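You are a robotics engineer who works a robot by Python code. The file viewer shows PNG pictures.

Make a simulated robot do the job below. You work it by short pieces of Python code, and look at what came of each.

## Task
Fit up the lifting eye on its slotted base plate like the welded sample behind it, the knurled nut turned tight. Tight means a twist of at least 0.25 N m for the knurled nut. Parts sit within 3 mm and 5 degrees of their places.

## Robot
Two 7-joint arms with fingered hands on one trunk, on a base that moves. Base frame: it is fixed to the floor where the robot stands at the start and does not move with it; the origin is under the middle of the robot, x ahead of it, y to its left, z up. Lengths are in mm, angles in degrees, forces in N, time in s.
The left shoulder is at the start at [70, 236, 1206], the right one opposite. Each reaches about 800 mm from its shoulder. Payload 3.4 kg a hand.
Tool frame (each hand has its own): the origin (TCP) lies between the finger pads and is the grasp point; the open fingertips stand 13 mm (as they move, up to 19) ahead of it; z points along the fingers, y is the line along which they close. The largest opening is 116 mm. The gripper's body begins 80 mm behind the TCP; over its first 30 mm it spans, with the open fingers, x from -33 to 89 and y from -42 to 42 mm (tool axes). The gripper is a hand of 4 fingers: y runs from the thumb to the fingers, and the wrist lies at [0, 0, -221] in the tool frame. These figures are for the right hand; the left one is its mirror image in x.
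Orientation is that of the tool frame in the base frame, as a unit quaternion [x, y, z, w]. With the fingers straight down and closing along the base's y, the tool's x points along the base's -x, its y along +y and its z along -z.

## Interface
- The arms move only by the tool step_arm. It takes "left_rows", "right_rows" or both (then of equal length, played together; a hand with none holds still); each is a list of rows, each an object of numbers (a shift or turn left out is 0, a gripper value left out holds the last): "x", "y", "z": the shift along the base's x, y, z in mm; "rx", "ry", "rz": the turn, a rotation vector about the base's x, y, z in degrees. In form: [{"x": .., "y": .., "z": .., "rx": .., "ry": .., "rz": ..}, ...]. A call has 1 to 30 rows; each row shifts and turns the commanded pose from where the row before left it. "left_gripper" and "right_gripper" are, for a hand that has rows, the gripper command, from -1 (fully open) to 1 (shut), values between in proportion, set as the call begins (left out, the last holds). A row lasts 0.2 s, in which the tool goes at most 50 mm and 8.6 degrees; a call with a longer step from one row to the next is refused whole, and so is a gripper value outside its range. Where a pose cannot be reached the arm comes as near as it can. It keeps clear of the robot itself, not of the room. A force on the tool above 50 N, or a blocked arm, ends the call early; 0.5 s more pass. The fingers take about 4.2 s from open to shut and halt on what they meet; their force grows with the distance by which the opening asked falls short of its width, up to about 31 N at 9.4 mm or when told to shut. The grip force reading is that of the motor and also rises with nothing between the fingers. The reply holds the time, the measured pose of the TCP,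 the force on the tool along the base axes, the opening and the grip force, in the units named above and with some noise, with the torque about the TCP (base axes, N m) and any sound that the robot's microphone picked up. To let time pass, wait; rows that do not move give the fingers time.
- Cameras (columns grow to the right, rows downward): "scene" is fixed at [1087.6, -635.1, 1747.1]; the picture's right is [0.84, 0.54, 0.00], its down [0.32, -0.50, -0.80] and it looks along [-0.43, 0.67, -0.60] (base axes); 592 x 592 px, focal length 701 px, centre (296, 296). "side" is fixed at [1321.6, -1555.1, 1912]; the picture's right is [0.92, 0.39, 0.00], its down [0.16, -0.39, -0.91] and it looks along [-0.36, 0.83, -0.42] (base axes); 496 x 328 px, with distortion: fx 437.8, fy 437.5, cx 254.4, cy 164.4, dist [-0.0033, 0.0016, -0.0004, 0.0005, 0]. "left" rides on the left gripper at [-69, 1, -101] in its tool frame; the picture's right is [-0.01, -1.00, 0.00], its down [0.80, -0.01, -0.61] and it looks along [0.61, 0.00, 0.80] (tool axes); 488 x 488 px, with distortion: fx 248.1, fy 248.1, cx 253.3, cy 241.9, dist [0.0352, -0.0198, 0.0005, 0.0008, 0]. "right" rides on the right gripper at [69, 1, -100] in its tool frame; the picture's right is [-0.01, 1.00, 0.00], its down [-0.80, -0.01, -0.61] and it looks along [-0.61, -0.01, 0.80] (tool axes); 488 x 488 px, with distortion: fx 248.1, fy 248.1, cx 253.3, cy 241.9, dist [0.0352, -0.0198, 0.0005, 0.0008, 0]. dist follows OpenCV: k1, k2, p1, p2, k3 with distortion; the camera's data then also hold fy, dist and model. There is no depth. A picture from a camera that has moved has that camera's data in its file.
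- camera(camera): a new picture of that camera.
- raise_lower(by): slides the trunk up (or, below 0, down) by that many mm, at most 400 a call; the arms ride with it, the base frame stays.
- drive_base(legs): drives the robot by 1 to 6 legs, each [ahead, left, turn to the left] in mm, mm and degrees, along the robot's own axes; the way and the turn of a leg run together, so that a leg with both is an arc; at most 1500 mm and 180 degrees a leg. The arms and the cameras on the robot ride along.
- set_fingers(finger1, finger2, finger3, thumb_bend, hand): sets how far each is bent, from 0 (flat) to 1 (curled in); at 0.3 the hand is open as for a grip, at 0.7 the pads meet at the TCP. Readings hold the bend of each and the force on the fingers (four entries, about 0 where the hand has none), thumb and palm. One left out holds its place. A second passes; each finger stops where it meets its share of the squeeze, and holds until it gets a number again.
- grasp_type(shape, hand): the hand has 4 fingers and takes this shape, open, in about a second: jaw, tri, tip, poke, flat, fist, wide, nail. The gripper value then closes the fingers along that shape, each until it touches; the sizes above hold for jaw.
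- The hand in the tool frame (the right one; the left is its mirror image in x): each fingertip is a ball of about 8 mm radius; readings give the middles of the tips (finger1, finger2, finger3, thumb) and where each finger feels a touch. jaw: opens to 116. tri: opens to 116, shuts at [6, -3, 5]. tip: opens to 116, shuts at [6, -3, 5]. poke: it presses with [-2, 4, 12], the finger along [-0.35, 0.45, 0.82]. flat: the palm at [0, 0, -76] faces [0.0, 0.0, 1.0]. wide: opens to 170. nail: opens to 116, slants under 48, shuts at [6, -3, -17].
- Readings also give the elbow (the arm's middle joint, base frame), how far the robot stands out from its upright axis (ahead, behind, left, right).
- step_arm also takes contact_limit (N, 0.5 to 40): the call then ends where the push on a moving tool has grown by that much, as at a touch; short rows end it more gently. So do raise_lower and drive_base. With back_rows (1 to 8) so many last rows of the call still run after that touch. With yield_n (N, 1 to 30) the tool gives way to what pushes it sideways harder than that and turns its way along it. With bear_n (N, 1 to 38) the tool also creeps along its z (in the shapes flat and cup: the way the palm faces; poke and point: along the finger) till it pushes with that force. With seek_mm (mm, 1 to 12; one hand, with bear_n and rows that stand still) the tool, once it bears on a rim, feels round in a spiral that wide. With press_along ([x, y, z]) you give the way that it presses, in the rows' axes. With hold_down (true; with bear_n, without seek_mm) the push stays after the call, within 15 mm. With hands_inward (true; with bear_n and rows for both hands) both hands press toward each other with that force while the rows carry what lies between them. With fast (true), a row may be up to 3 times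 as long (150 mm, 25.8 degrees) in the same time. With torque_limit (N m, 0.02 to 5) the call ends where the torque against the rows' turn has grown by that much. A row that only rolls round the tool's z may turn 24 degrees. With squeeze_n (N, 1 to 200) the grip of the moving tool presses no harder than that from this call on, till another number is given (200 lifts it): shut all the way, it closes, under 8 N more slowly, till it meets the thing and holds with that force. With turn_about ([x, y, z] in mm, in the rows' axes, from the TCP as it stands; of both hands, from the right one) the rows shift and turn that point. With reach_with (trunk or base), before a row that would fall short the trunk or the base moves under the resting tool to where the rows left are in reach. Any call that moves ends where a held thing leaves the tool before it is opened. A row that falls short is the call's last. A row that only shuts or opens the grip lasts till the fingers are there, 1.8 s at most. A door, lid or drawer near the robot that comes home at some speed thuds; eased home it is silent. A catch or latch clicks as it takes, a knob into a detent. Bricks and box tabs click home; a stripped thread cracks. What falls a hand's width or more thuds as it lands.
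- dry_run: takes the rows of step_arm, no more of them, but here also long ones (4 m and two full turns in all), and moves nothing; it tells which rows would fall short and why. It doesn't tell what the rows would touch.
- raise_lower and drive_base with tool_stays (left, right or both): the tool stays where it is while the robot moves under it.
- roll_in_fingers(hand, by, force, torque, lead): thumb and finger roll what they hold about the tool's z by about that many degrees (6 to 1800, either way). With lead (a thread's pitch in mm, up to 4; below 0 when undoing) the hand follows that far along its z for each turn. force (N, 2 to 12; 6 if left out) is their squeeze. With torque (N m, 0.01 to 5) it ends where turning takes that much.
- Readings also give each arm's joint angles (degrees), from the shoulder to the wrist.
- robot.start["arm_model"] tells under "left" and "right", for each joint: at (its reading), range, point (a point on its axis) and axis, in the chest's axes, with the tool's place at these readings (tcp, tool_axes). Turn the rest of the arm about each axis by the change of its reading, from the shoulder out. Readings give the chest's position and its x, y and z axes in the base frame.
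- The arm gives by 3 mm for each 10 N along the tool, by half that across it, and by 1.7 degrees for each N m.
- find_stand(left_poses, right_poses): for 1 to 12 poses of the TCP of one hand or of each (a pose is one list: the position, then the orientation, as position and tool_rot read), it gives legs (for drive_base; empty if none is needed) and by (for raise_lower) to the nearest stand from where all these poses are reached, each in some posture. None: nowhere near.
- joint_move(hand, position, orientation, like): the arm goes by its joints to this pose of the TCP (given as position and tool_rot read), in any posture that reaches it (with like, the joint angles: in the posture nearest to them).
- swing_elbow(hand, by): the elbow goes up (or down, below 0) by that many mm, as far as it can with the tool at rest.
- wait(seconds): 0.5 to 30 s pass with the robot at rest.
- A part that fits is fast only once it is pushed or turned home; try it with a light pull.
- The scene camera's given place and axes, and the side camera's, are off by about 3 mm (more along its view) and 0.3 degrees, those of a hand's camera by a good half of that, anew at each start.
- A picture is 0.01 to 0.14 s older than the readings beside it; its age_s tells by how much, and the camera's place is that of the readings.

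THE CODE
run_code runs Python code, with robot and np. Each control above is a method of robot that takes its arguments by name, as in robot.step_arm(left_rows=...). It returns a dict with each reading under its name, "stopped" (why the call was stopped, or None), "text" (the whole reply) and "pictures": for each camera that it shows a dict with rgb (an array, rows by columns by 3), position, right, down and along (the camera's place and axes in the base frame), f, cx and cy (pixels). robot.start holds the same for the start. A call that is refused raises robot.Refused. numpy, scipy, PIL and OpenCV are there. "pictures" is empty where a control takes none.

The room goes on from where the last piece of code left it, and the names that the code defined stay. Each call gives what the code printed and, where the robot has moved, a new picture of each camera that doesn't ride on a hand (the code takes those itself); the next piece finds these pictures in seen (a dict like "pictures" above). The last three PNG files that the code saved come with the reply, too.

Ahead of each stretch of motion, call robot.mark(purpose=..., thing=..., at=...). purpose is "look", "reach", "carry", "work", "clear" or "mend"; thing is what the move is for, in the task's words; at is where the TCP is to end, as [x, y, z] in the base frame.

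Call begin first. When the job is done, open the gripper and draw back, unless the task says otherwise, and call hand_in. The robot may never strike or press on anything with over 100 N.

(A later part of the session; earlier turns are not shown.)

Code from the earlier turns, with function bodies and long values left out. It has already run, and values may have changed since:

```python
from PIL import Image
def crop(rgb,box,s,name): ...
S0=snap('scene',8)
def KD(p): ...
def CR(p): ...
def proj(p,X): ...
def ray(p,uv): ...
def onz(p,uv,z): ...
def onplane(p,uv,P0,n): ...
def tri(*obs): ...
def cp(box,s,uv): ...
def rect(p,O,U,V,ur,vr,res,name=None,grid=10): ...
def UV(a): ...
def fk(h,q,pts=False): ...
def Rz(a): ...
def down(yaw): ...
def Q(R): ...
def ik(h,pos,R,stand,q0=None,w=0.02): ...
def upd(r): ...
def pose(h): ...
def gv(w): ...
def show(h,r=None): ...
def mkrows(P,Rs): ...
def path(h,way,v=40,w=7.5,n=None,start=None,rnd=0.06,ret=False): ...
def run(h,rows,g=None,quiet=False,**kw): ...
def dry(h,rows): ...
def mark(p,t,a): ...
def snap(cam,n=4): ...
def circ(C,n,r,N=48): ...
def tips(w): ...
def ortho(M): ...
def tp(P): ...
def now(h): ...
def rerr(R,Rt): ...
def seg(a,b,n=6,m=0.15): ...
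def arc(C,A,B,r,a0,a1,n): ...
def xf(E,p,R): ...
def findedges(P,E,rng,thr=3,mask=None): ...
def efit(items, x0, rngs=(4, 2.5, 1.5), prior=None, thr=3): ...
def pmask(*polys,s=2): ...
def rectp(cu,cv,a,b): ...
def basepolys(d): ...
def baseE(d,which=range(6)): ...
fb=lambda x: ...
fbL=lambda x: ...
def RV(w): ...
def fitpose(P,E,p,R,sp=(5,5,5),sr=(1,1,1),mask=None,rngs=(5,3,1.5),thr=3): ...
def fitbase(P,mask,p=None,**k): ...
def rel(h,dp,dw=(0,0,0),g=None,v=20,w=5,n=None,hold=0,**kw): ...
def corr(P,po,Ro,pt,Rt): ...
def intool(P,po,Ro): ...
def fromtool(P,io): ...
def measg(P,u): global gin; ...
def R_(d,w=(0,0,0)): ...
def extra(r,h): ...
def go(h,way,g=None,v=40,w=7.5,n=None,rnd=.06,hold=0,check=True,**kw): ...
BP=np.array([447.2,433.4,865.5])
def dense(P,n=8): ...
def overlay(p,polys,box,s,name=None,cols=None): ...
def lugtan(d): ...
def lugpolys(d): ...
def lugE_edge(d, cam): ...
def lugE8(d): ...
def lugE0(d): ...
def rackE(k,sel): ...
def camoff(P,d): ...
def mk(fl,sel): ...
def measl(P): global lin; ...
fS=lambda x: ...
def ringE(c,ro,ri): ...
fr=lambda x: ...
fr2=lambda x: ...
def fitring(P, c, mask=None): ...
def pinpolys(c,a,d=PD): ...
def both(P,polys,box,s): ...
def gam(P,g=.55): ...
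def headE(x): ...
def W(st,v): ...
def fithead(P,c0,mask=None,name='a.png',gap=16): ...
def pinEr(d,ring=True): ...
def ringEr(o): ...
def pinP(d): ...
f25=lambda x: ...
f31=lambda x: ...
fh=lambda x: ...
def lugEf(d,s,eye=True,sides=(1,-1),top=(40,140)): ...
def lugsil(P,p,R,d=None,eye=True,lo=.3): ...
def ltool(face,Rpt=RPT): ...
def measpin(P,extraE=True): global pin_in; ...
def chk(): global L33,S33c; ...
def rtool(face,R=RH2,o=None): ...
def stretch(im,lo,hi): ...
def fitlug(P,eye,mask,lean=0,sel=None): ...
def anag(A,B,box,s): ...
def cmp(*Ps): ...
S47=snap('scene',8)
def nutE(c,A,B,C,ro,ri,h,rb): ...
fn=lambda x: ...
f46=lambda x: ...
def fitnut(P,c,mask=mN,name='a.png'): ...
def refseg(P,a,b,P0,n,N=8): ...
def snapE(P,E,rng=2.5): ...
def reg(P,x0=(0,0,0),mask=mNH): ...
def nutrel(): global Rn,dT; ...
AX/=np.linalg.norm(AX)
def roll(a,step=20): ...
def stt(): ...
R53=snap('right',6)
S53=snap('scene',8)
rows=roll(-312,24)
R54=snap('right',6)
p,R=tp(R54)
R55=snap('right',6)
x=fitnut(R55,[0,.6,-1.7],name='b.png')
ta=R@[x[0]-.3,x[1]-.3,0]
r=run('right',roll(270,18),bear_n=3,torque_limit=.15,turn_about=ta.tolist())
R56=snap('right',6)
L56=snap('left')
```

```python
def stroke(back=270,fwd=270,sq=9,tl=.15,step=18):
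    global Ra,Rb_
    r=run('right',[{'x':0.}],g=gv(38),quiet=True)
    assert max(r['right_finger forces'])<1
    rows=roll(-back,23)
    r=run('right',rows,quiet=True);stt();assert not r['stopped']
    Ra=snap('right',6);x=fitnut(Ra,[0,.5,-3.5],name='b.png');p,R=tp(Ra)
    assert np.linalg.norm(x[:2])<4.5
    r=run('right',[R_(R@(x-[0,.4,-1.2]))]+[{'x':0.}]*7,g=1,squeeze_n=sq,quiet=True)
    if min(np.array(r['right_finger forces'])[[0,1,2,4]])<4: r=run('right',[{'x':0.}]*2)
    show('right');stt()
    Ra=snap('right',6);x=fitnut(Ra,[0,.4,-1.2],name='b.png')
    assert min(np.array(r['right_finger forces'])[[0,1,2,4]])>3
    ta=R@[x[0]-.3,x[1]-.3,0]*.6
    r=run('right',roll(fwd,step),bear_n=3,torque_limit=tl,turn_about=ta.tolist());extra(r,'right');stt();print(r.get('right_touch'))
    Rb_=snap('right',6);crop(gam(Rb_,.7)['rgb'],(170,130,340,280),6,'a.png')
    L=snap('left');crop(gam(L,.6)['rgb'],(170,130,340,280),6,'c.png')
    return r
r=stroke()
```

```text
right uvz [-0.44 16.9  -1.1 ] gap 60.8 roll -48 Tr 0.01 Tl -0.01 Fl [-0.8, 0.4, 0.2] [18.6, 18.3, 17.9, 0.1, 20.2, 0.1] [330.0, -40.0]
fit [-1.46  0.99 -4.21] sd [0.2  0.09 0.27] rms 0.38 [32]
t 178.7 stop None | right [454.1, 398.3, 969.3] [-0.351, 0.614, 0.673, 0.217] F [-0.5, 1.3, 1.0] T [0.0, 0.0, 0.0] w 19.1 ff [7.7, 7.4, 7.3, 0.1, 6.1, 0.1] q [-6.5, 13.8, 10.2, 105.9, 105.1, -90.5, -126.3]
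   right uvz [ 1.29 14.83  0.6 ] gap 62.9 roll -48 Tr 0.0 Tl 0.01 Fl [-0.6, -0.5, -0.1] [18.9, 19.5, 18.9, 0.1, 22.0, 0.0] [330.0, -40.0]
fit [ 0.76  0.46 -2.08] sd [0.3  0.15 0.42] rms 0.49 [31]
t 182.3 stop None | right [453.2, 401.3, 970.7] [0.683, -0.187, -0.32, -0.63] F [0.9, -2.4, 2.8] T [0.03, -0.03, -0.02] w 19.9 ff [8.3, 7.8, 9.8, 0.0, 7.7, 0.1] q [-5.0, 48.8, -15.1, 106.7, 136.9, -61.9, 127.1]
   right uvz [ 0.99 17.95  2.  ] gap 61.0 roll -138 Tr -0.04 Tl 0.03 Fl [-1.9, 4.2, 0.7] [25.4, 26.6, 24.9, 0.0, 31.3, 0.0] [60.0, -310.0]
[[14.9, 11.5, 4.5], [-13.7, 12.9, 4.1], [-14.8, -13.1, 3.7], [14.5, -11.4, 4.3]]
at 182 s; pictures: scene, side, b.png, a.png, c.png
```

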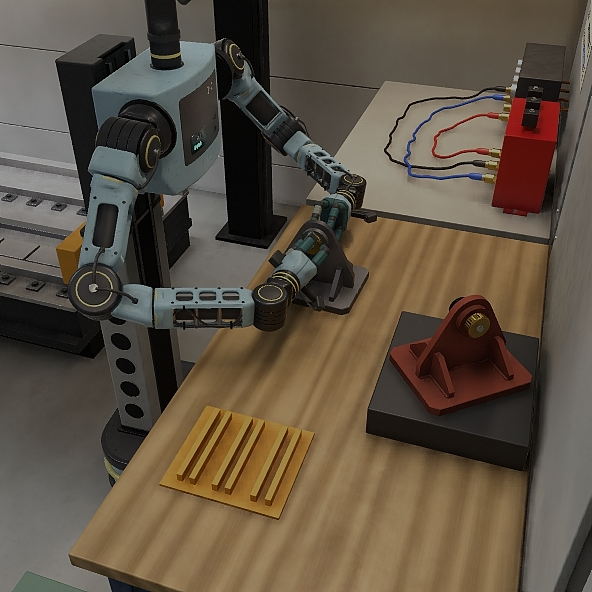

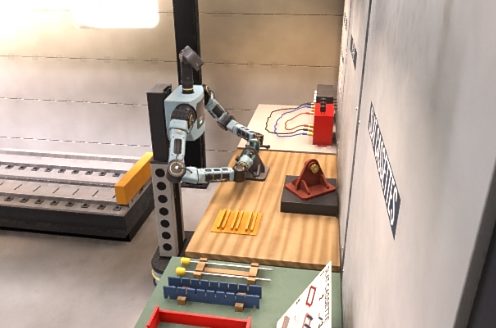

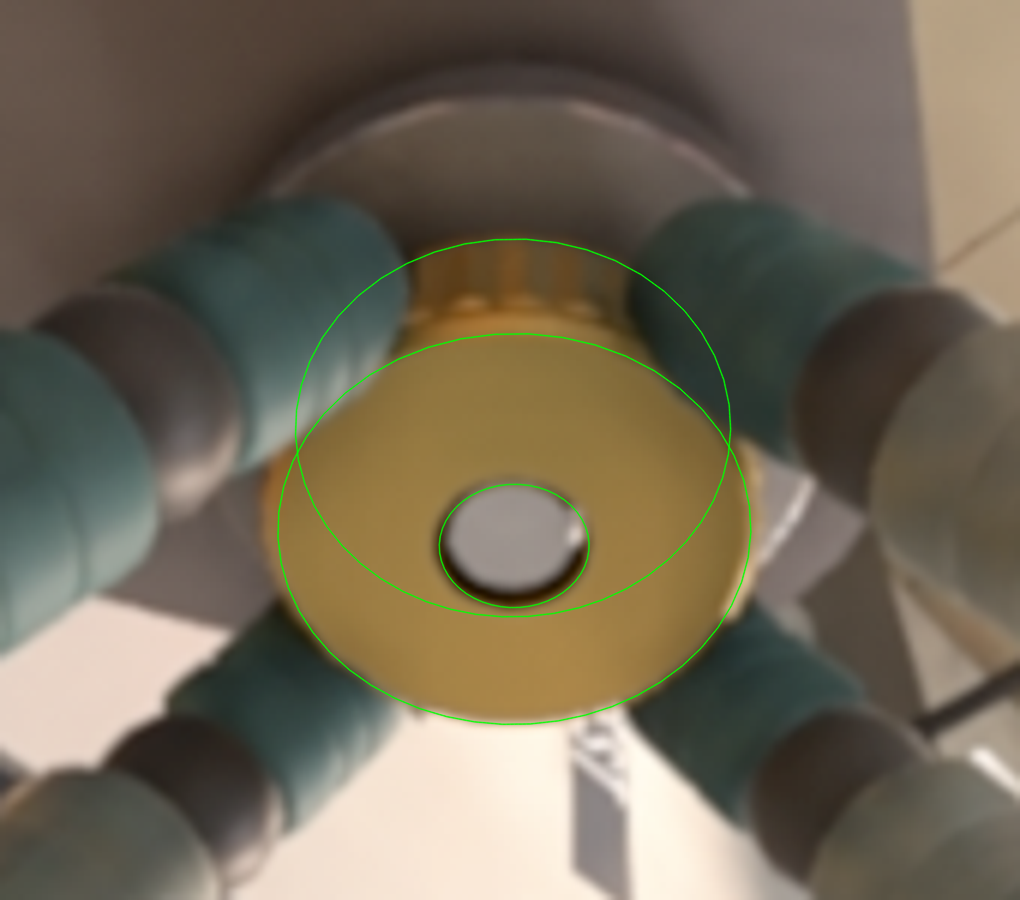

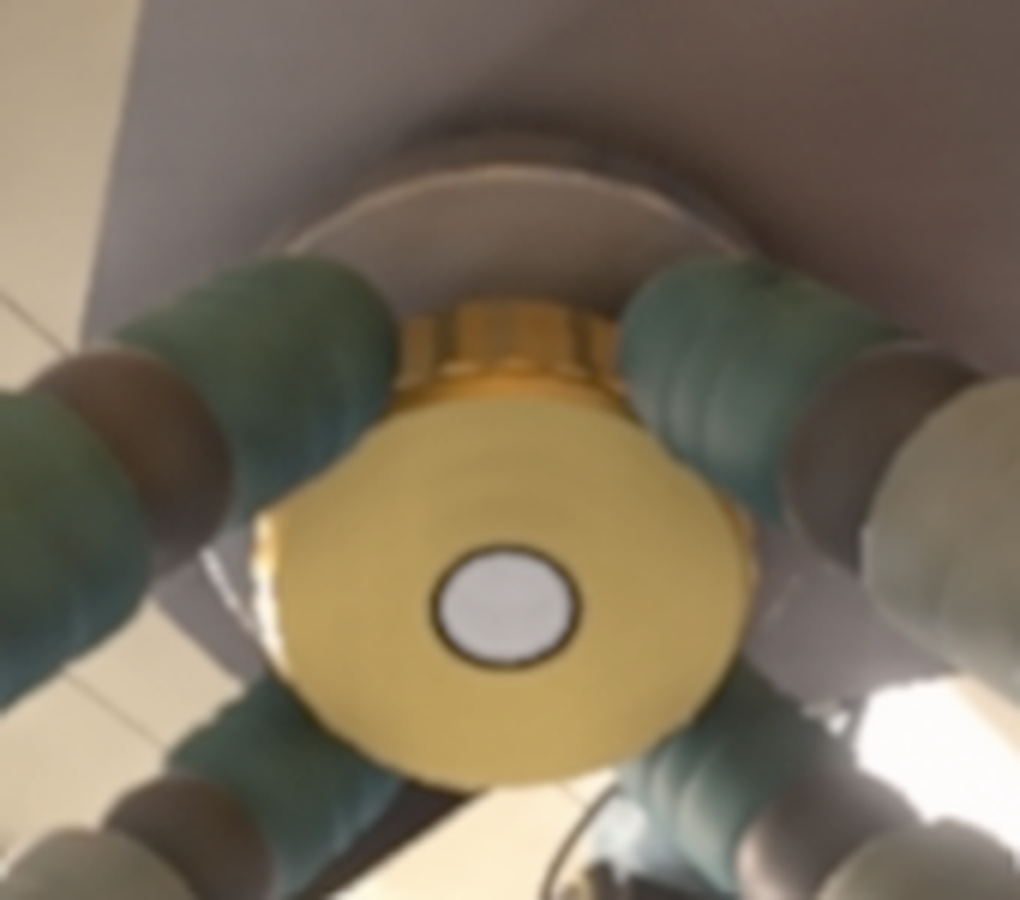

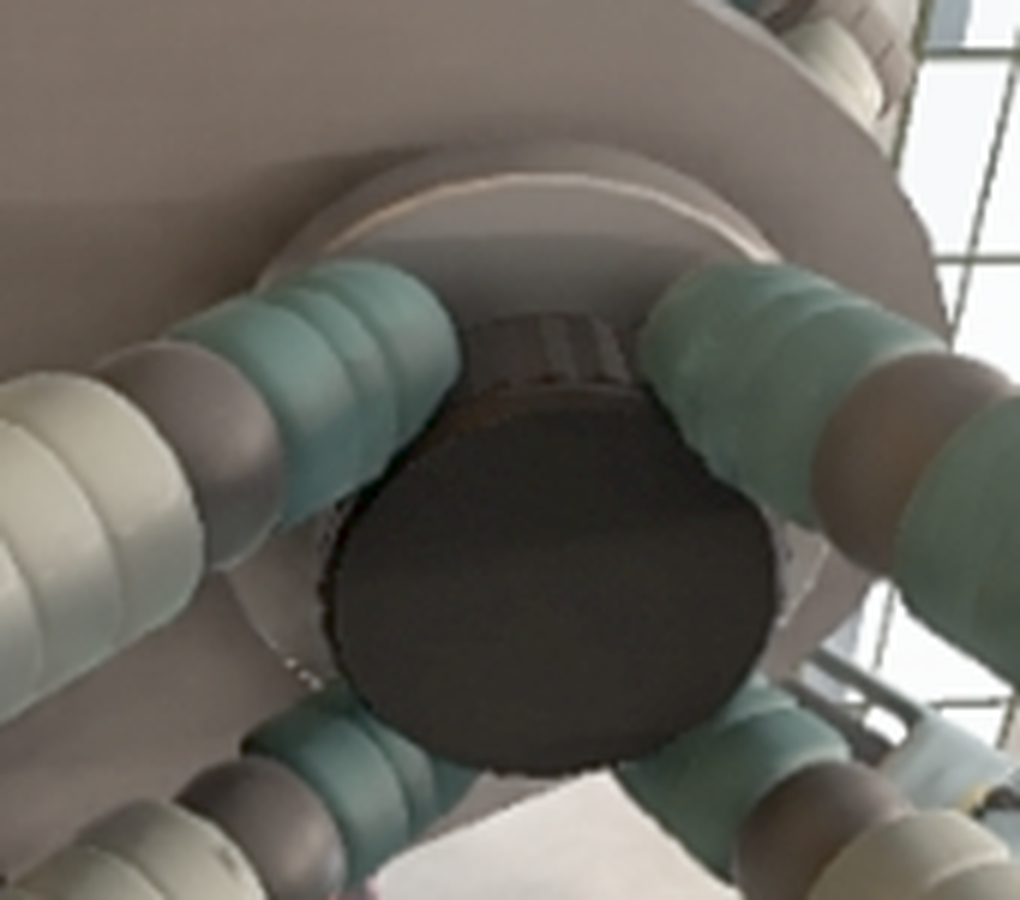

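```python
def stroke(back=300,fwd=300,sq=9,tl=.15,step=18):
    global Ra,Rb_
    r=run('right',[{'x':0.}],g=gv(38),quiet=True)
    assert max(r['right_finger forces'])<2.5
    rows=roll(-back,23);rows[0].update(dict(zip('xyz',map(float,-2.8*AX))))
    try: r=run('right',rows,quiet=True)
    except robot.Refused:
        r=run('right',[R_(-2.8*AX,-8*AX)]+roll(-back+8,23),quiet=True)
    stt();assert not r['stopped']
    Ra=snap('right',6);x=fitnut(Ra,[0,.5,-1.5],name='b.png');p,R=tp(Ra)
    assert np.linalg.norm(x[:2])<4.5
    r=run('right',[R_(R@((x-[0,.4,-1.2])*[.7,.7,1]))]+[{'x':0.}]*7,g=1,squeeze_n=sq,quiet=True)
    if min(np.array(r['right_finger forces'])[[0,1,2,4]])<4: r=run('right',[{'x':0.}]*2)
    show('right');stt()
    Ra=snap('right',6);x=fitnut(Ra,[0,.4,-1.2],name='b.png')
    assert min(np.array(r['right_finger forces'])[[0,1,2,4]])>3
    ta=R@[x[0]-.3,x[1]-.3,0]*.6
    r=run('right',roll(fwd,step),bear_n=3,torque_limit=tl,turn_about=ta.tolist());extra(r,'right');stt();print(r.get('right_touch'))
    Rb_=snap('right',6);crop(gam(Rb_,.7)['rgb'],(170,130,340,280),6,'a.png')
    return r
r=stroke(back=288,fwd=302)
```

```text
right uvz [ 0.94 15.61  0.7 ] gap 62.8 roll -66 Tr 0.01 Tl -0.02 Fl [-0.5, 0.5, 0.7] [19.2, 18.0, 19.1, 0.0, 21.7, 0.1] [350.0, -30.0]
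fit [ 0.82  0.59 -3.19] sd [0.32 0.18 0.42] rms 0.49 [31]
t 189.4 stop None | right [455.4, 397.2, 970.0] [-0.445, 0.549, 0.631, 0.32] F [-0.9, 1.1, 1.7] T [0.07, -0.03, -0.01] w 22.6 ff [6.3, 7.9, 5.8, 0.0, 6.0, 0.1] q [-5.6, 11.1, 11.8, 105.5, 103.0, -93.3, -144.1]
   right uvz [ 2.35 13.5   1.3 ] gap 64.8 roll -66 Tr -0.04 Tl 0.02 Fl [-0.3, 0.5, 0.9] [19.5, 17.8, 18.6, 0.0, 21.9, 0.0] [350.0, -30.0]
fit [ 0.76  1.19 -1.08] sd [0.43 0.21 0.57] rms 0.51 [30]
t 193.5 stop None | right [452.3, 401.0, 970.4] [0.655, -0.268, -0.396, -0.585] F [-1.4, -3.0, 3.2] T [0.03, -0.08, 0.01] w 22.8 ff [6.3, 8.5, 9.0, 0.0, 6.7, 0.0] q [-4.7, 48.6, -15.2, 106.4, 136.7, -62.3, 141.4]
   right uvz [ 0.05 17.83  1.7 ] gap 61.1 roll -124 Tr -0.08 Tl 0.04 Fl [-1.8, 2.6, 0.2] [26.7, 24.8, 23.6, 0.0, 28.6, 0.0] [50.0, -330.0]
[[13.6, 12.6, 3.5], [-14.7, 13.3, 3.9], [-14.2, -14.1, 4.0], [15.1, -12.5, 3.3]]
at 194 s; pictures: scene, side, b.png, a.png
```

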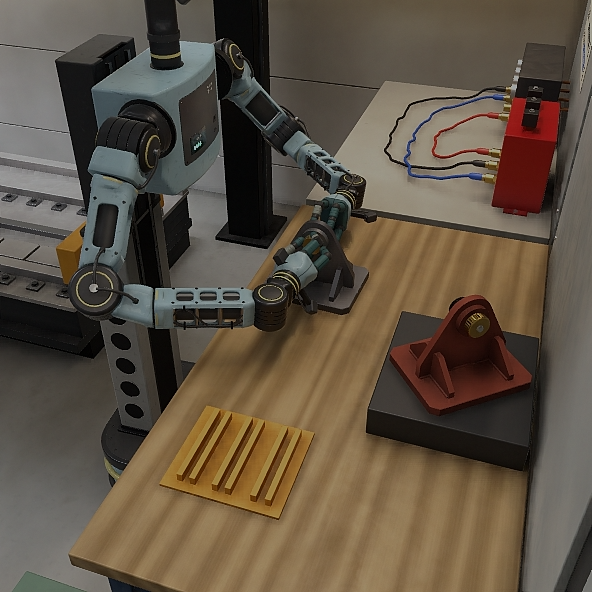

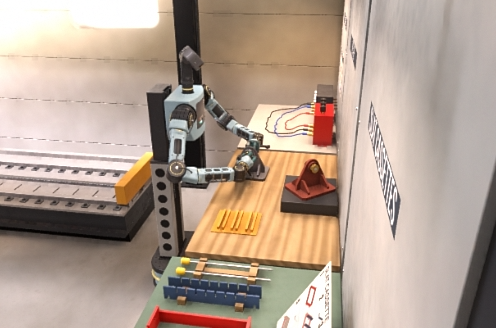

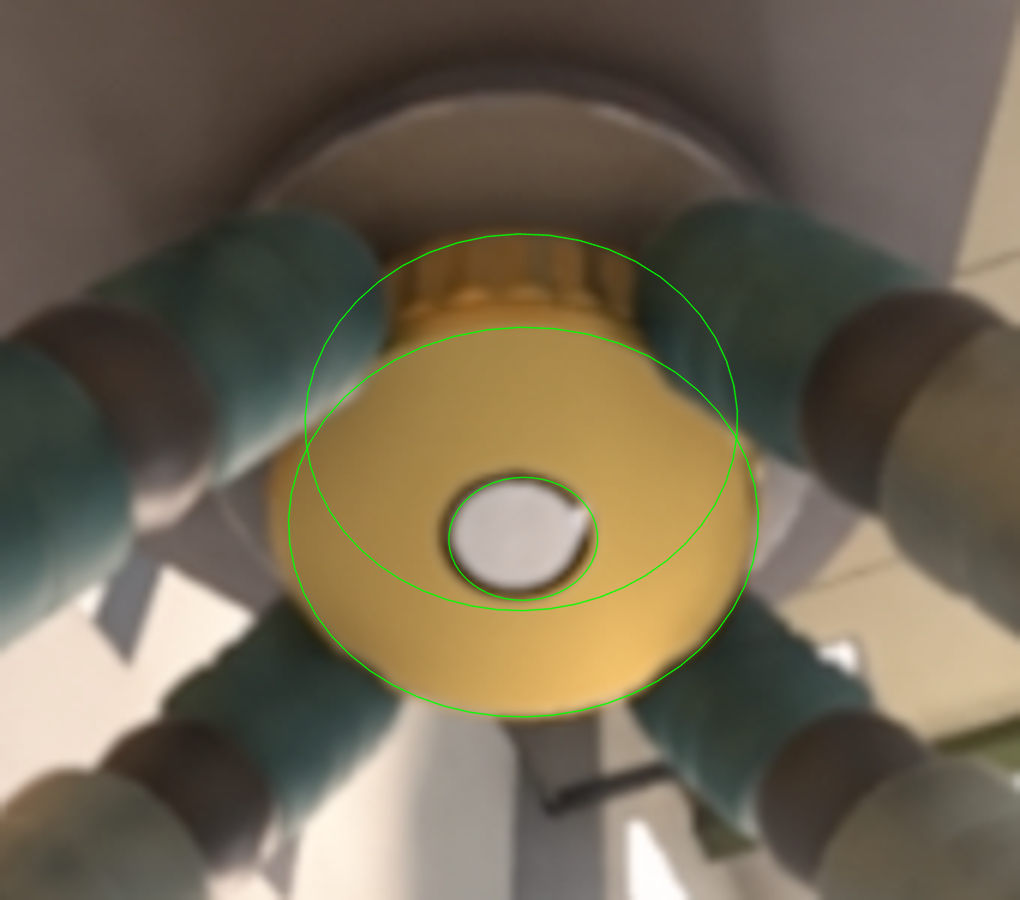

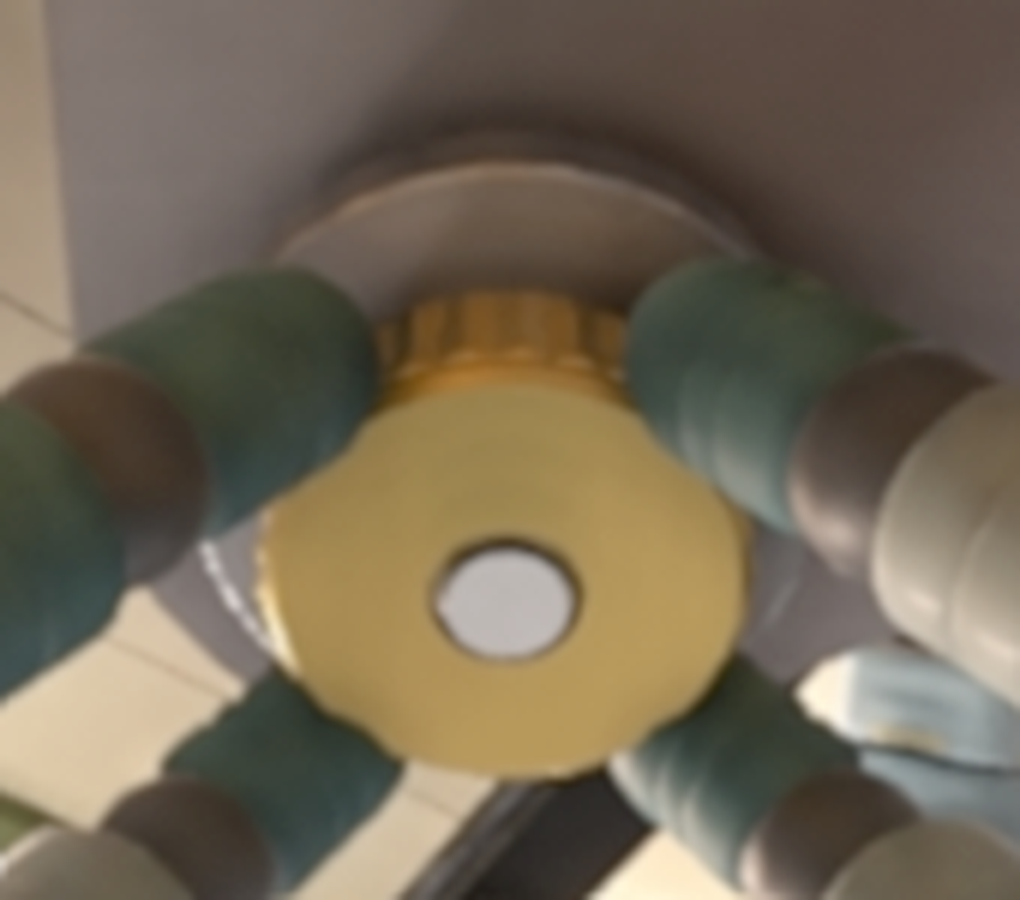

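```python
r=stroke(back=302,fwd=302)
```

```text
right uvz [ 1.76 14.64  0.1 ] gap 63.4 roll -66 Tr -0.03 Tl -0.01 Fl [-1.1, 0.3, 0.2] [20.0, 18.4, 19.8, 0.0, 22.7, 0.1] [350.0, -30.0]
fit [ 0.45  1.14 -0.17] sd [0.35 0.19 0.55] rms 0.57 [28]
t 201.5 stop None | right [455.1, 399.3, 967.9] [-0.443, 0.551, 0.631, 0.319] F [1.0, 1.5, -0.3] T [0.0, -0.04, -0.03] w 19.4 ff [4.0, 5.5, 4.4, 0.0, 6.0, 0.0] q [-5.9, 10.0, 12.1, 106.0, 101.9, -93.5, -143.7]
   right uvz [ 2.47 15.62 -0.8 ] gap 62.3 roll -66 Tr -0.04 Tl 0.04 Fl [-0.5, 0.1, 0.7] [19.3, 18.6, 20.1, 0.1, 23.4, 0.0] [350.0, -30.0]
fit [-0.38  1.64 -2.32] sd [0.4  0.23 0.52] rms 0.52 [29]
t 205.5 stop None | right [454.4, 403.1, 968.2] [0.654, -0.269, -0.396, -0.586] F [1.4, -2.4, 0.8] T [0.12, -0.04, 0.04] w 18.6 ff [6.8, 7.8, 10.0, 0.1, 6.7, 0.0] q [-5.1, 46.2, -13.7, 106.3, 134.3, -63.4, 142.7]
   right uvz [ 2.51 19.48 -0.5 ] gap 59.4 roll -124 Tr -0.06 Tl 0.01 Fl [-1.3, 3.9, 0.8] [31.4, 26.6, 24.0, 0.1, 28.6, 0.0] [50.0, -330.0]
[[14.5, 12.5, 2.9], [-14.6, 15.5, 3.4], [-14.4, -14.8, 3.5], [14.7, -10.8, 2.9]]
at 206 s; pictures: scene, side, b.png, a.png
```

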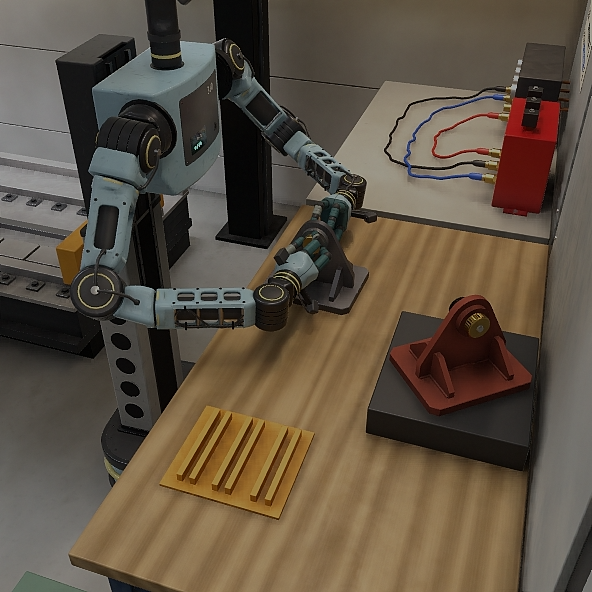

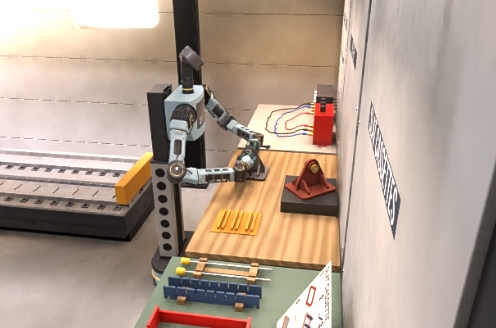

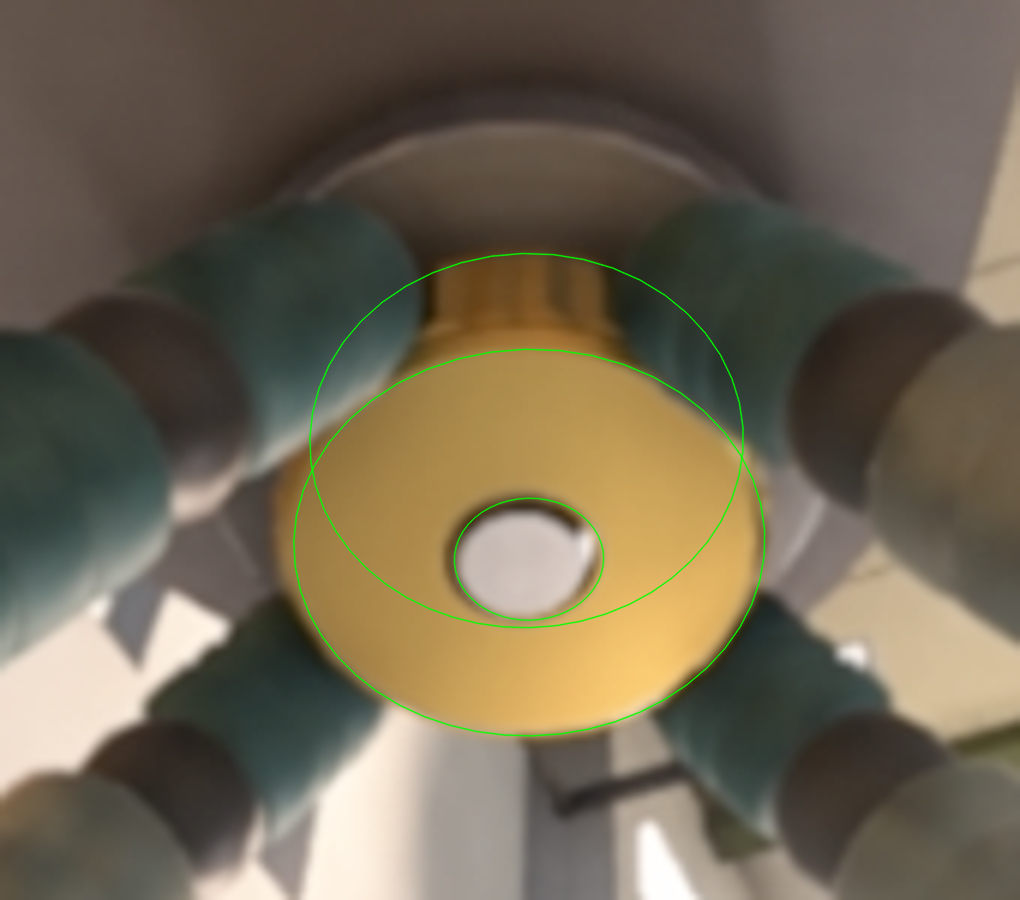

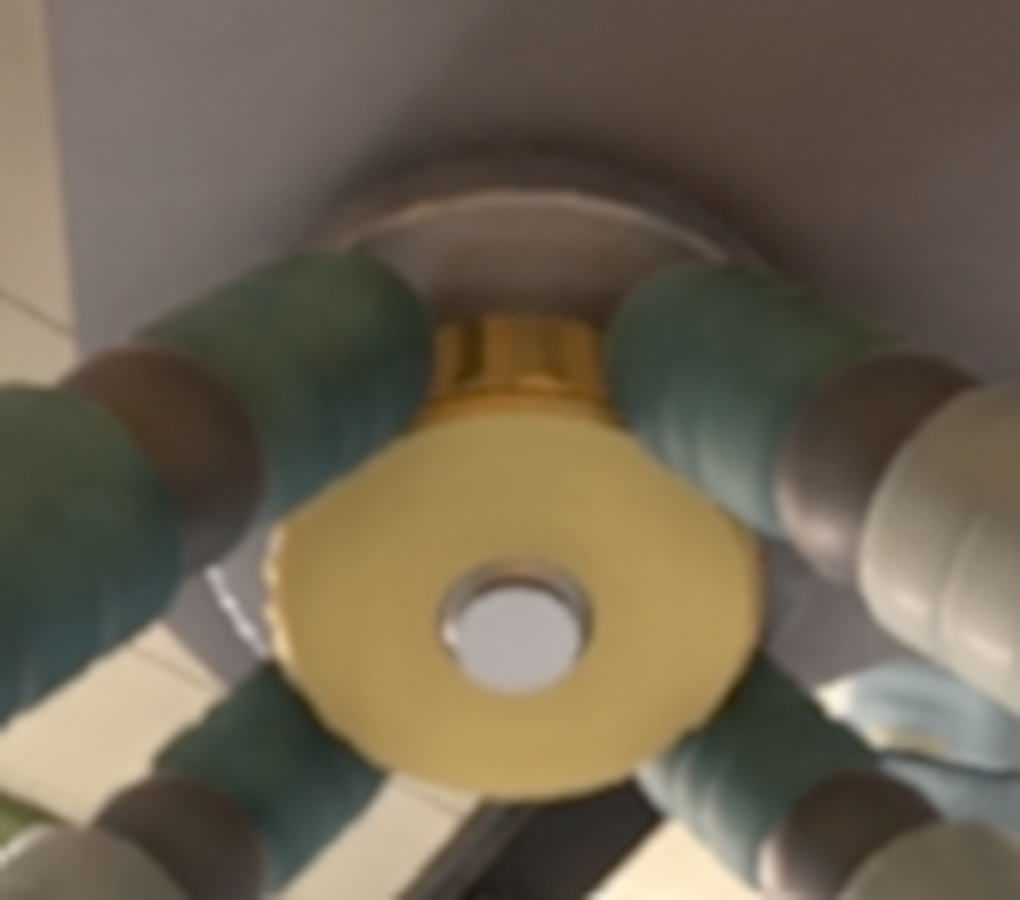

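```python
def nutE(c,A,B,C,ro,ri,h,rb): return np.vstack([arc(c,A,B,ro,110,250,20),arc(c+1.2*C,A,B,19.9,75,105,5),arc(c+1.2*C,A,B,19.9,-105,-75,5),arc(c,A,B,6.3,70,110,4),arc(c,A,B,6.3,-110,-70,4),arc(c+h*C,A,B,rb,-40,40,10)])
r=stroke(back=302,fwd=302,sq=10,step=12)
```

```text
right uvz [ 2.13 17.52 -0.5 ] gap 61.8 roll -66 Tr 0.04 Tl -0.0 Fl [0.0, 0.9, 0.0] [23.4, 21.3, 20.5, 0.0, 23.6, 0.0] [350.0, -30.0]
fit [ 0.56  1.78 -2.66] sd [0.18 0.1  0.28] rms 0.39 [27]
t 212.7 stop None | right [454.2, 400.2, 969.6] [-0.445, 0.549, 0.63, 0.321] F [0.2, 1.2, 0.0] T [-0.01, -0.05, -0.03] w 19.1 ff [5.0, 6.7, 6.5, 0.0, 7.0, 0.0] q [-5.8, 9.6, 12.4, 106.1, 101.7, -93.9, -144.0]
   right uvz [ 1.76 16.67  0.9 ] gap 62.7 roll -66 Tr -0.05 Tl 0.02 Fl [-0.5, 0.9, 0.1] [23.1, 21.0, 20.5, 0.0, 23.7, 0.1] [350.0, -30.0]
fit [-4.46  1.43  4.24] sd [0.6  0.2  0.74] rms 0.58 [25]
t 219.9 stop stopped in row 26 (right hand): the torque grew by the amount asked; the commanded pose is now the measured one | right [454.9, 402.2, 970.1] [0.659, -0.258, -0.387, -0.591] F [-0.9, -1.2, -3.3] T [-0.03, -0.06, -0.04] w 19.1 ff [11.2, 9.4, 11.6, 0.0, 9.0, 0.0] q [-5.0, 46.0, -13.3, 106.3, 133.8, -63.8, 141.7]
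    stopped in row 26 (right hand): the torque grew by the amount asked; the commanded pose is now the measured one
   right uvz [ 2.83 18.5   1.4 ] gap 60.2 roll -125 Tr -0.05 Tl 0.02 Fl [-0.1, 0.5, -0.1] [45.4, 31.7, 30.5, 0.0, 29.9, 0.0] [50.0, -330.0]
[[13.8, 12.4, 3.9], [-14.8, 15.3, 3.9], [-14.2, -12.7, 4.3], [14.6, -9.8, 4.3]]
at 220 s; pictures: scene, side, b.png, a.png
```

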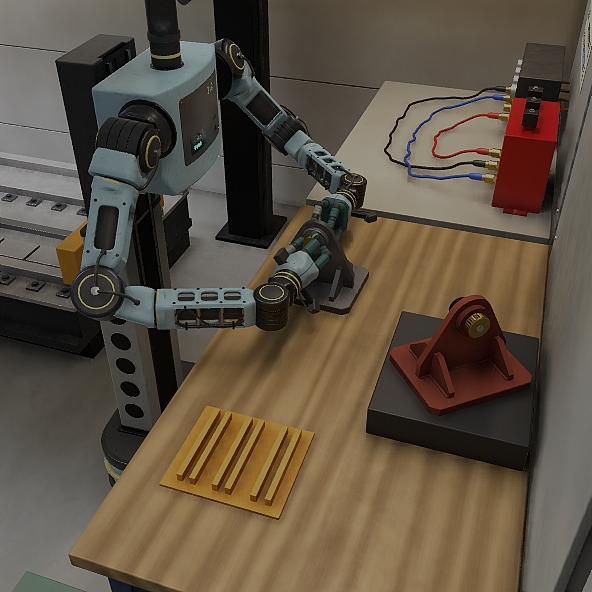

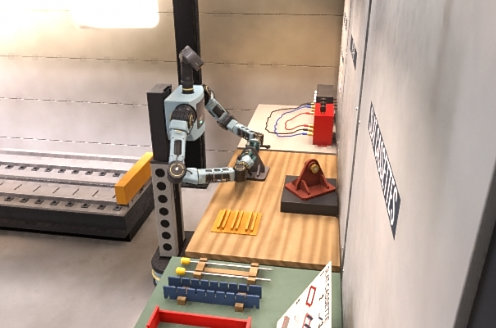

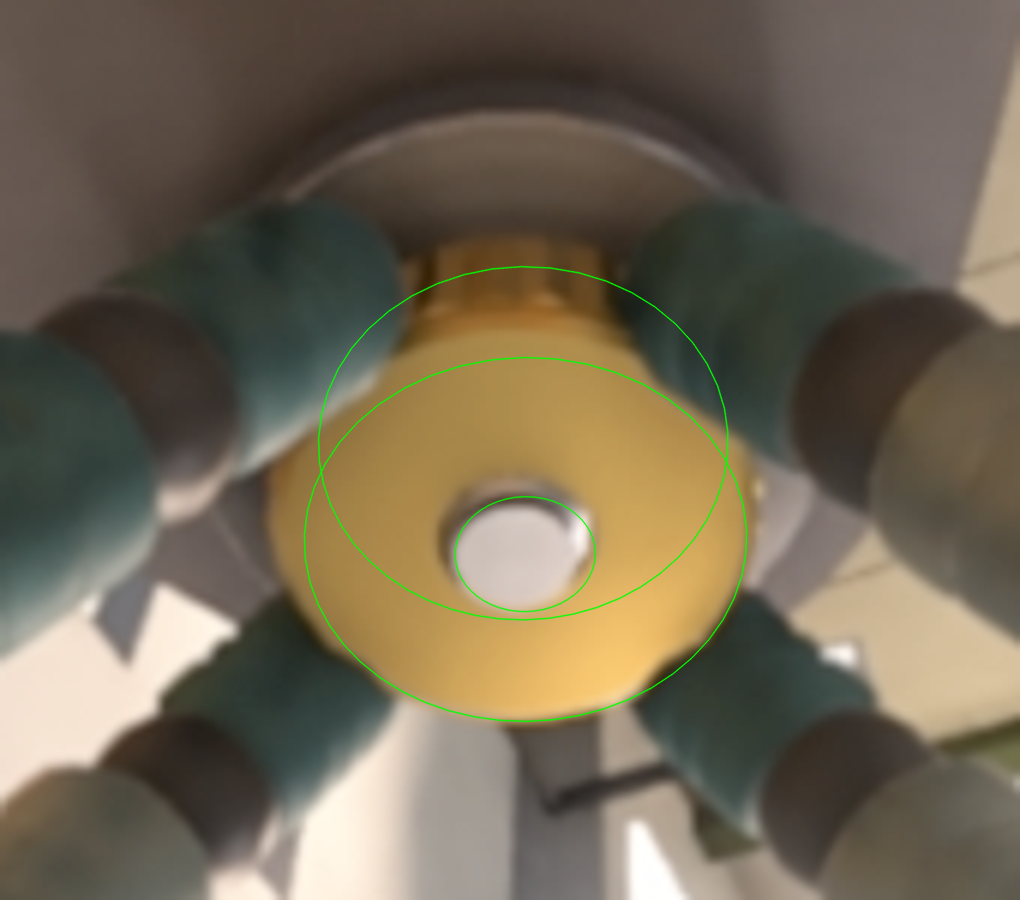

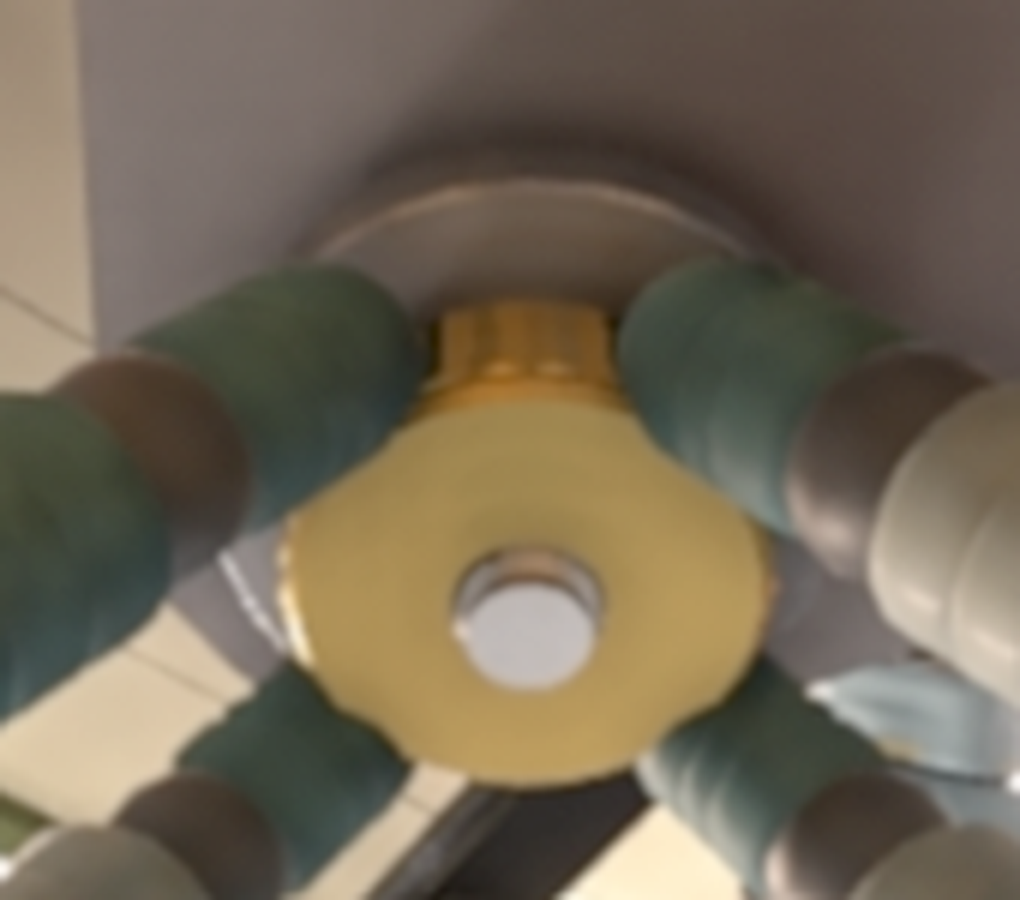

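```python
S60=snap('scene',8)
fS2=lambda x:xf(np.vstack([seg([-80,-81.4,0],[80,-81.4,0],24,.02),seg([99.6,-65,0],[99.6,60,0],16,.02)]),BP+[x[0],x[1],0],Rz(11.15+x[2]))
for P in (S0,S47,S60): efit([(P,fS2,None)],[3.3,2.1,0],rngs=(2,1.2))
Image.fromarray(anag(S47,S60,(255,195,385,325),7)).save('b.png')
r=run('right',roll(33,3),squeeze_n=16,torque_limit=.35);extra(r,'right');stt()
R61=snap('right',6);crop(gam(R61,.7)['rgb'],(170,130,340,280),6,'a.png')
L61=snap('left');crop(gam(L61,.6)['rgb'],(170,130,340,280),6,'c.png')
```

```text
fit [ 2.74  1.59 -0.28] sd [0.19 0.23 0.2 ] rms 0.17 [40]
fit [ 2.79  1.26 -0.33] sd [0.2  0.29 0.24] rms 0.30 [36]
fit [ 2.87  0.72 -0.27] sd [0.24 0.45 0.3 ] rms 0.36 [33]
t 222.9 stop stopped in row 8 (right hand): the torque grew by the amount asked; the commanded pose is now the measured one | right [455.5, 402.5, 968.7] [0.606, -0.365, -0.485, -0.514] F [-0.1, -0.3, -2.8] T [0.03, -0.33, 0.05] w 18.3 ff [20.7, 13.6, 23.9, 0.1, 13.4, 0.0] q [-3.4, 49.3, -16.8, 106.1, 137.7, -61.9, 158.8]
    stopped in row 8 (right hand): the torque grew by the amount asked; the commanded pose is now the measured one
   right uvz [ 3.48 18.68  0.  ] gap 60.0 roll -106 Tr -0.33 Tl -0.01 Fl [0.3, 0.2, -1.2] [42.3, 30.7, 29.9, 0.0, 28.8, 0.0] [30.0, -350.0]
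at 223 s; pictures: scene, side, b.png, a.png, c.png
```

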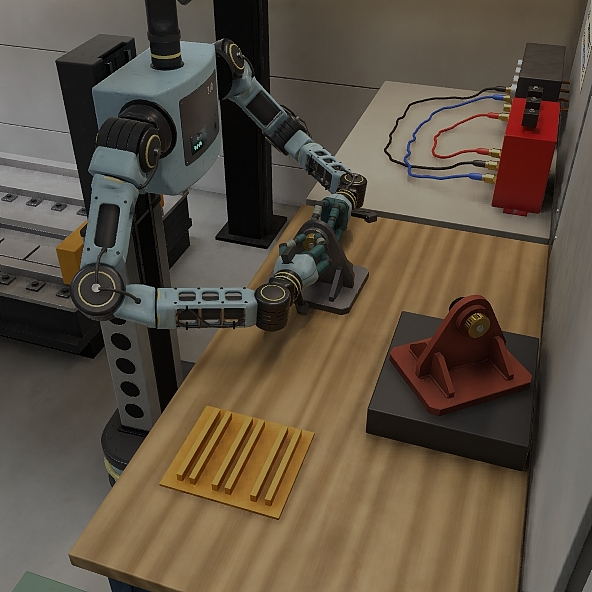

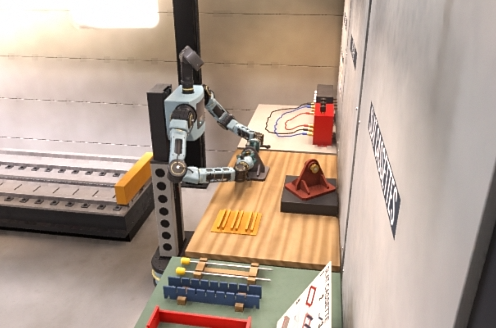

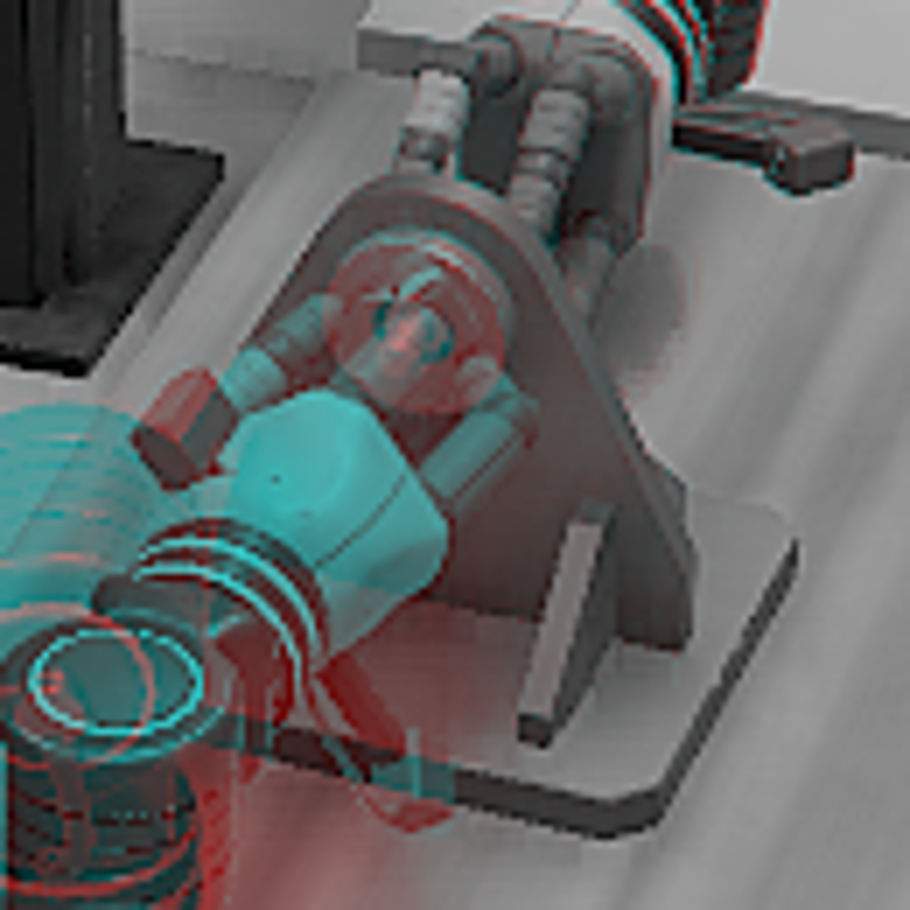

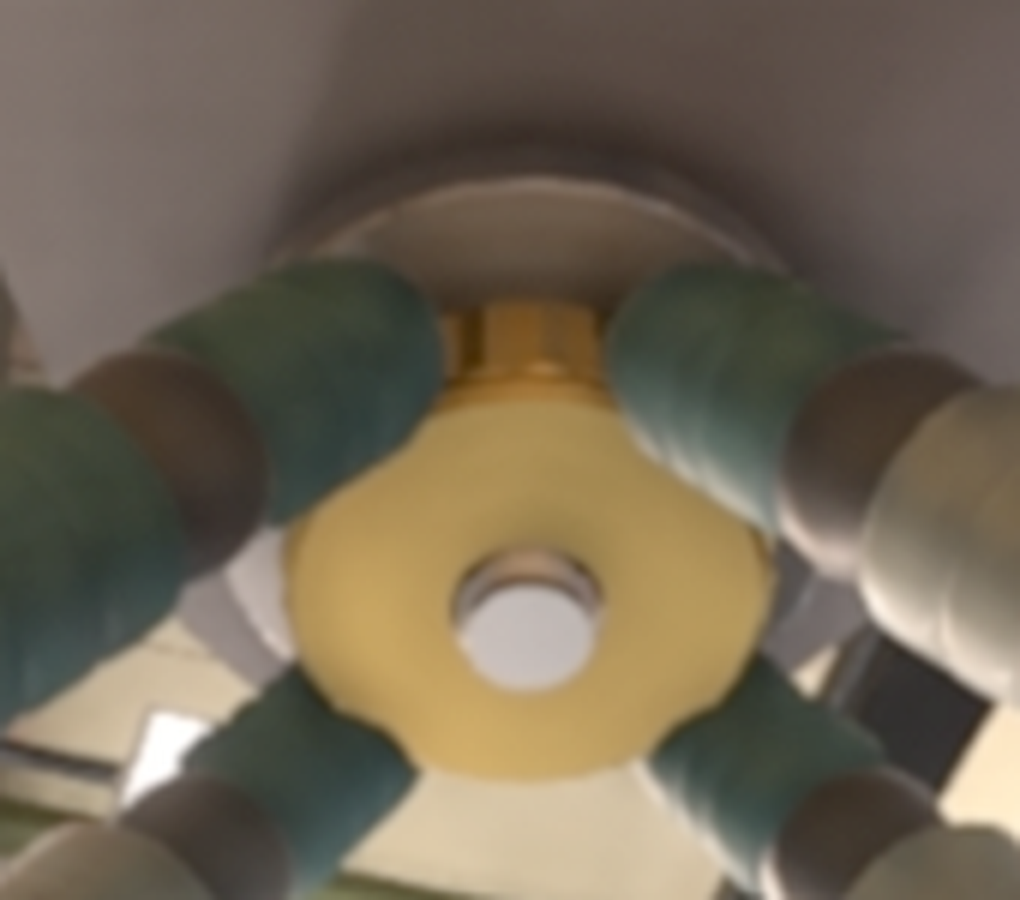

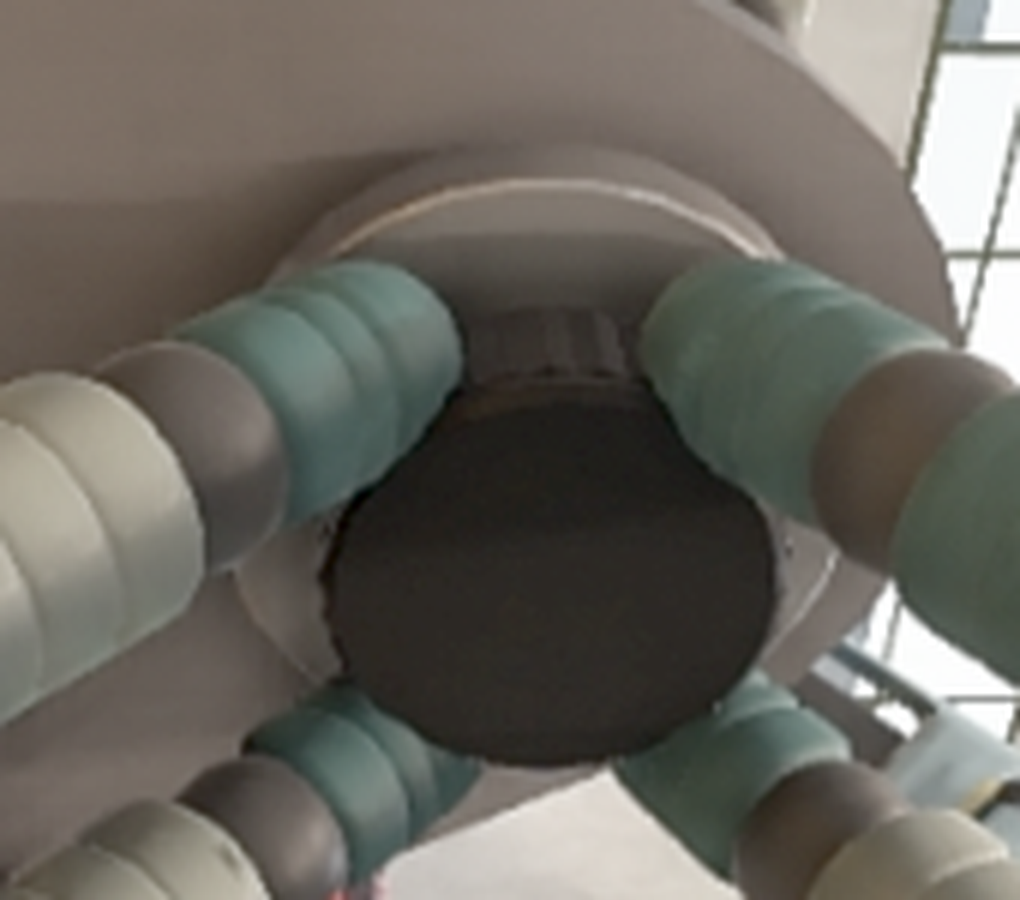

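```python
show('left');show('right');stt()
PL=snap('left');PR=snap('right');PS=snap('scene')
crop(gam(PL)['rgb'],(90,90,410,410),3,'l.png');crop(gam(PR)['rgb'],(90,90,410,410),3,'r.png');crop(PS['rgb'],(255,195,385,325),7,'s.png')
```

```text
t 222.9 stop stopped in row 8 (right hand): the torque grew by the amount asked; the commanded pose is now the measured one | left [440.6, 460.7, 965.4] [0.077, -0.686, 0.72, -0.07] F [0.3, 0.2, -1.2] T [0.08, 0.01, -0.07] w 23.6 ff [42.3, 30.7, 29.9, 0.0, 28.8, 0.0] q [25.4, 32.7, -51.9, 95.7, -44.7, 50.1, -94.9]
t 222.9 stop stopped in row 8 (right hand): the torque grew by the amount asked; the commanded pose is now the measured one | right [455.5, 402.5, 968.7] [0.606, -0.365, -0.485, -0.514] F [-0.1, -0.3, -2.8] T [0.03, -0.33, 0.05] w 18.3 ff [20.7, 13.6, 23.9, 0.1, 13.4, 0.0] q [-3.4, 49.3, -16.8, 106.1, 137.7, -61.9, 158.8]
   right uvz [ 3.48 18.68  0.  ] gap 60.0 roll -106 Tr -0.33 Tl -0.01 Fl [0.3, 0.2, -1.2] [42.3, 30.7, 29.9, 0.0, 28.8, 0.0] [30.0, -350.0]
at 223 s; pictures: l.png, r.png, s.png
```

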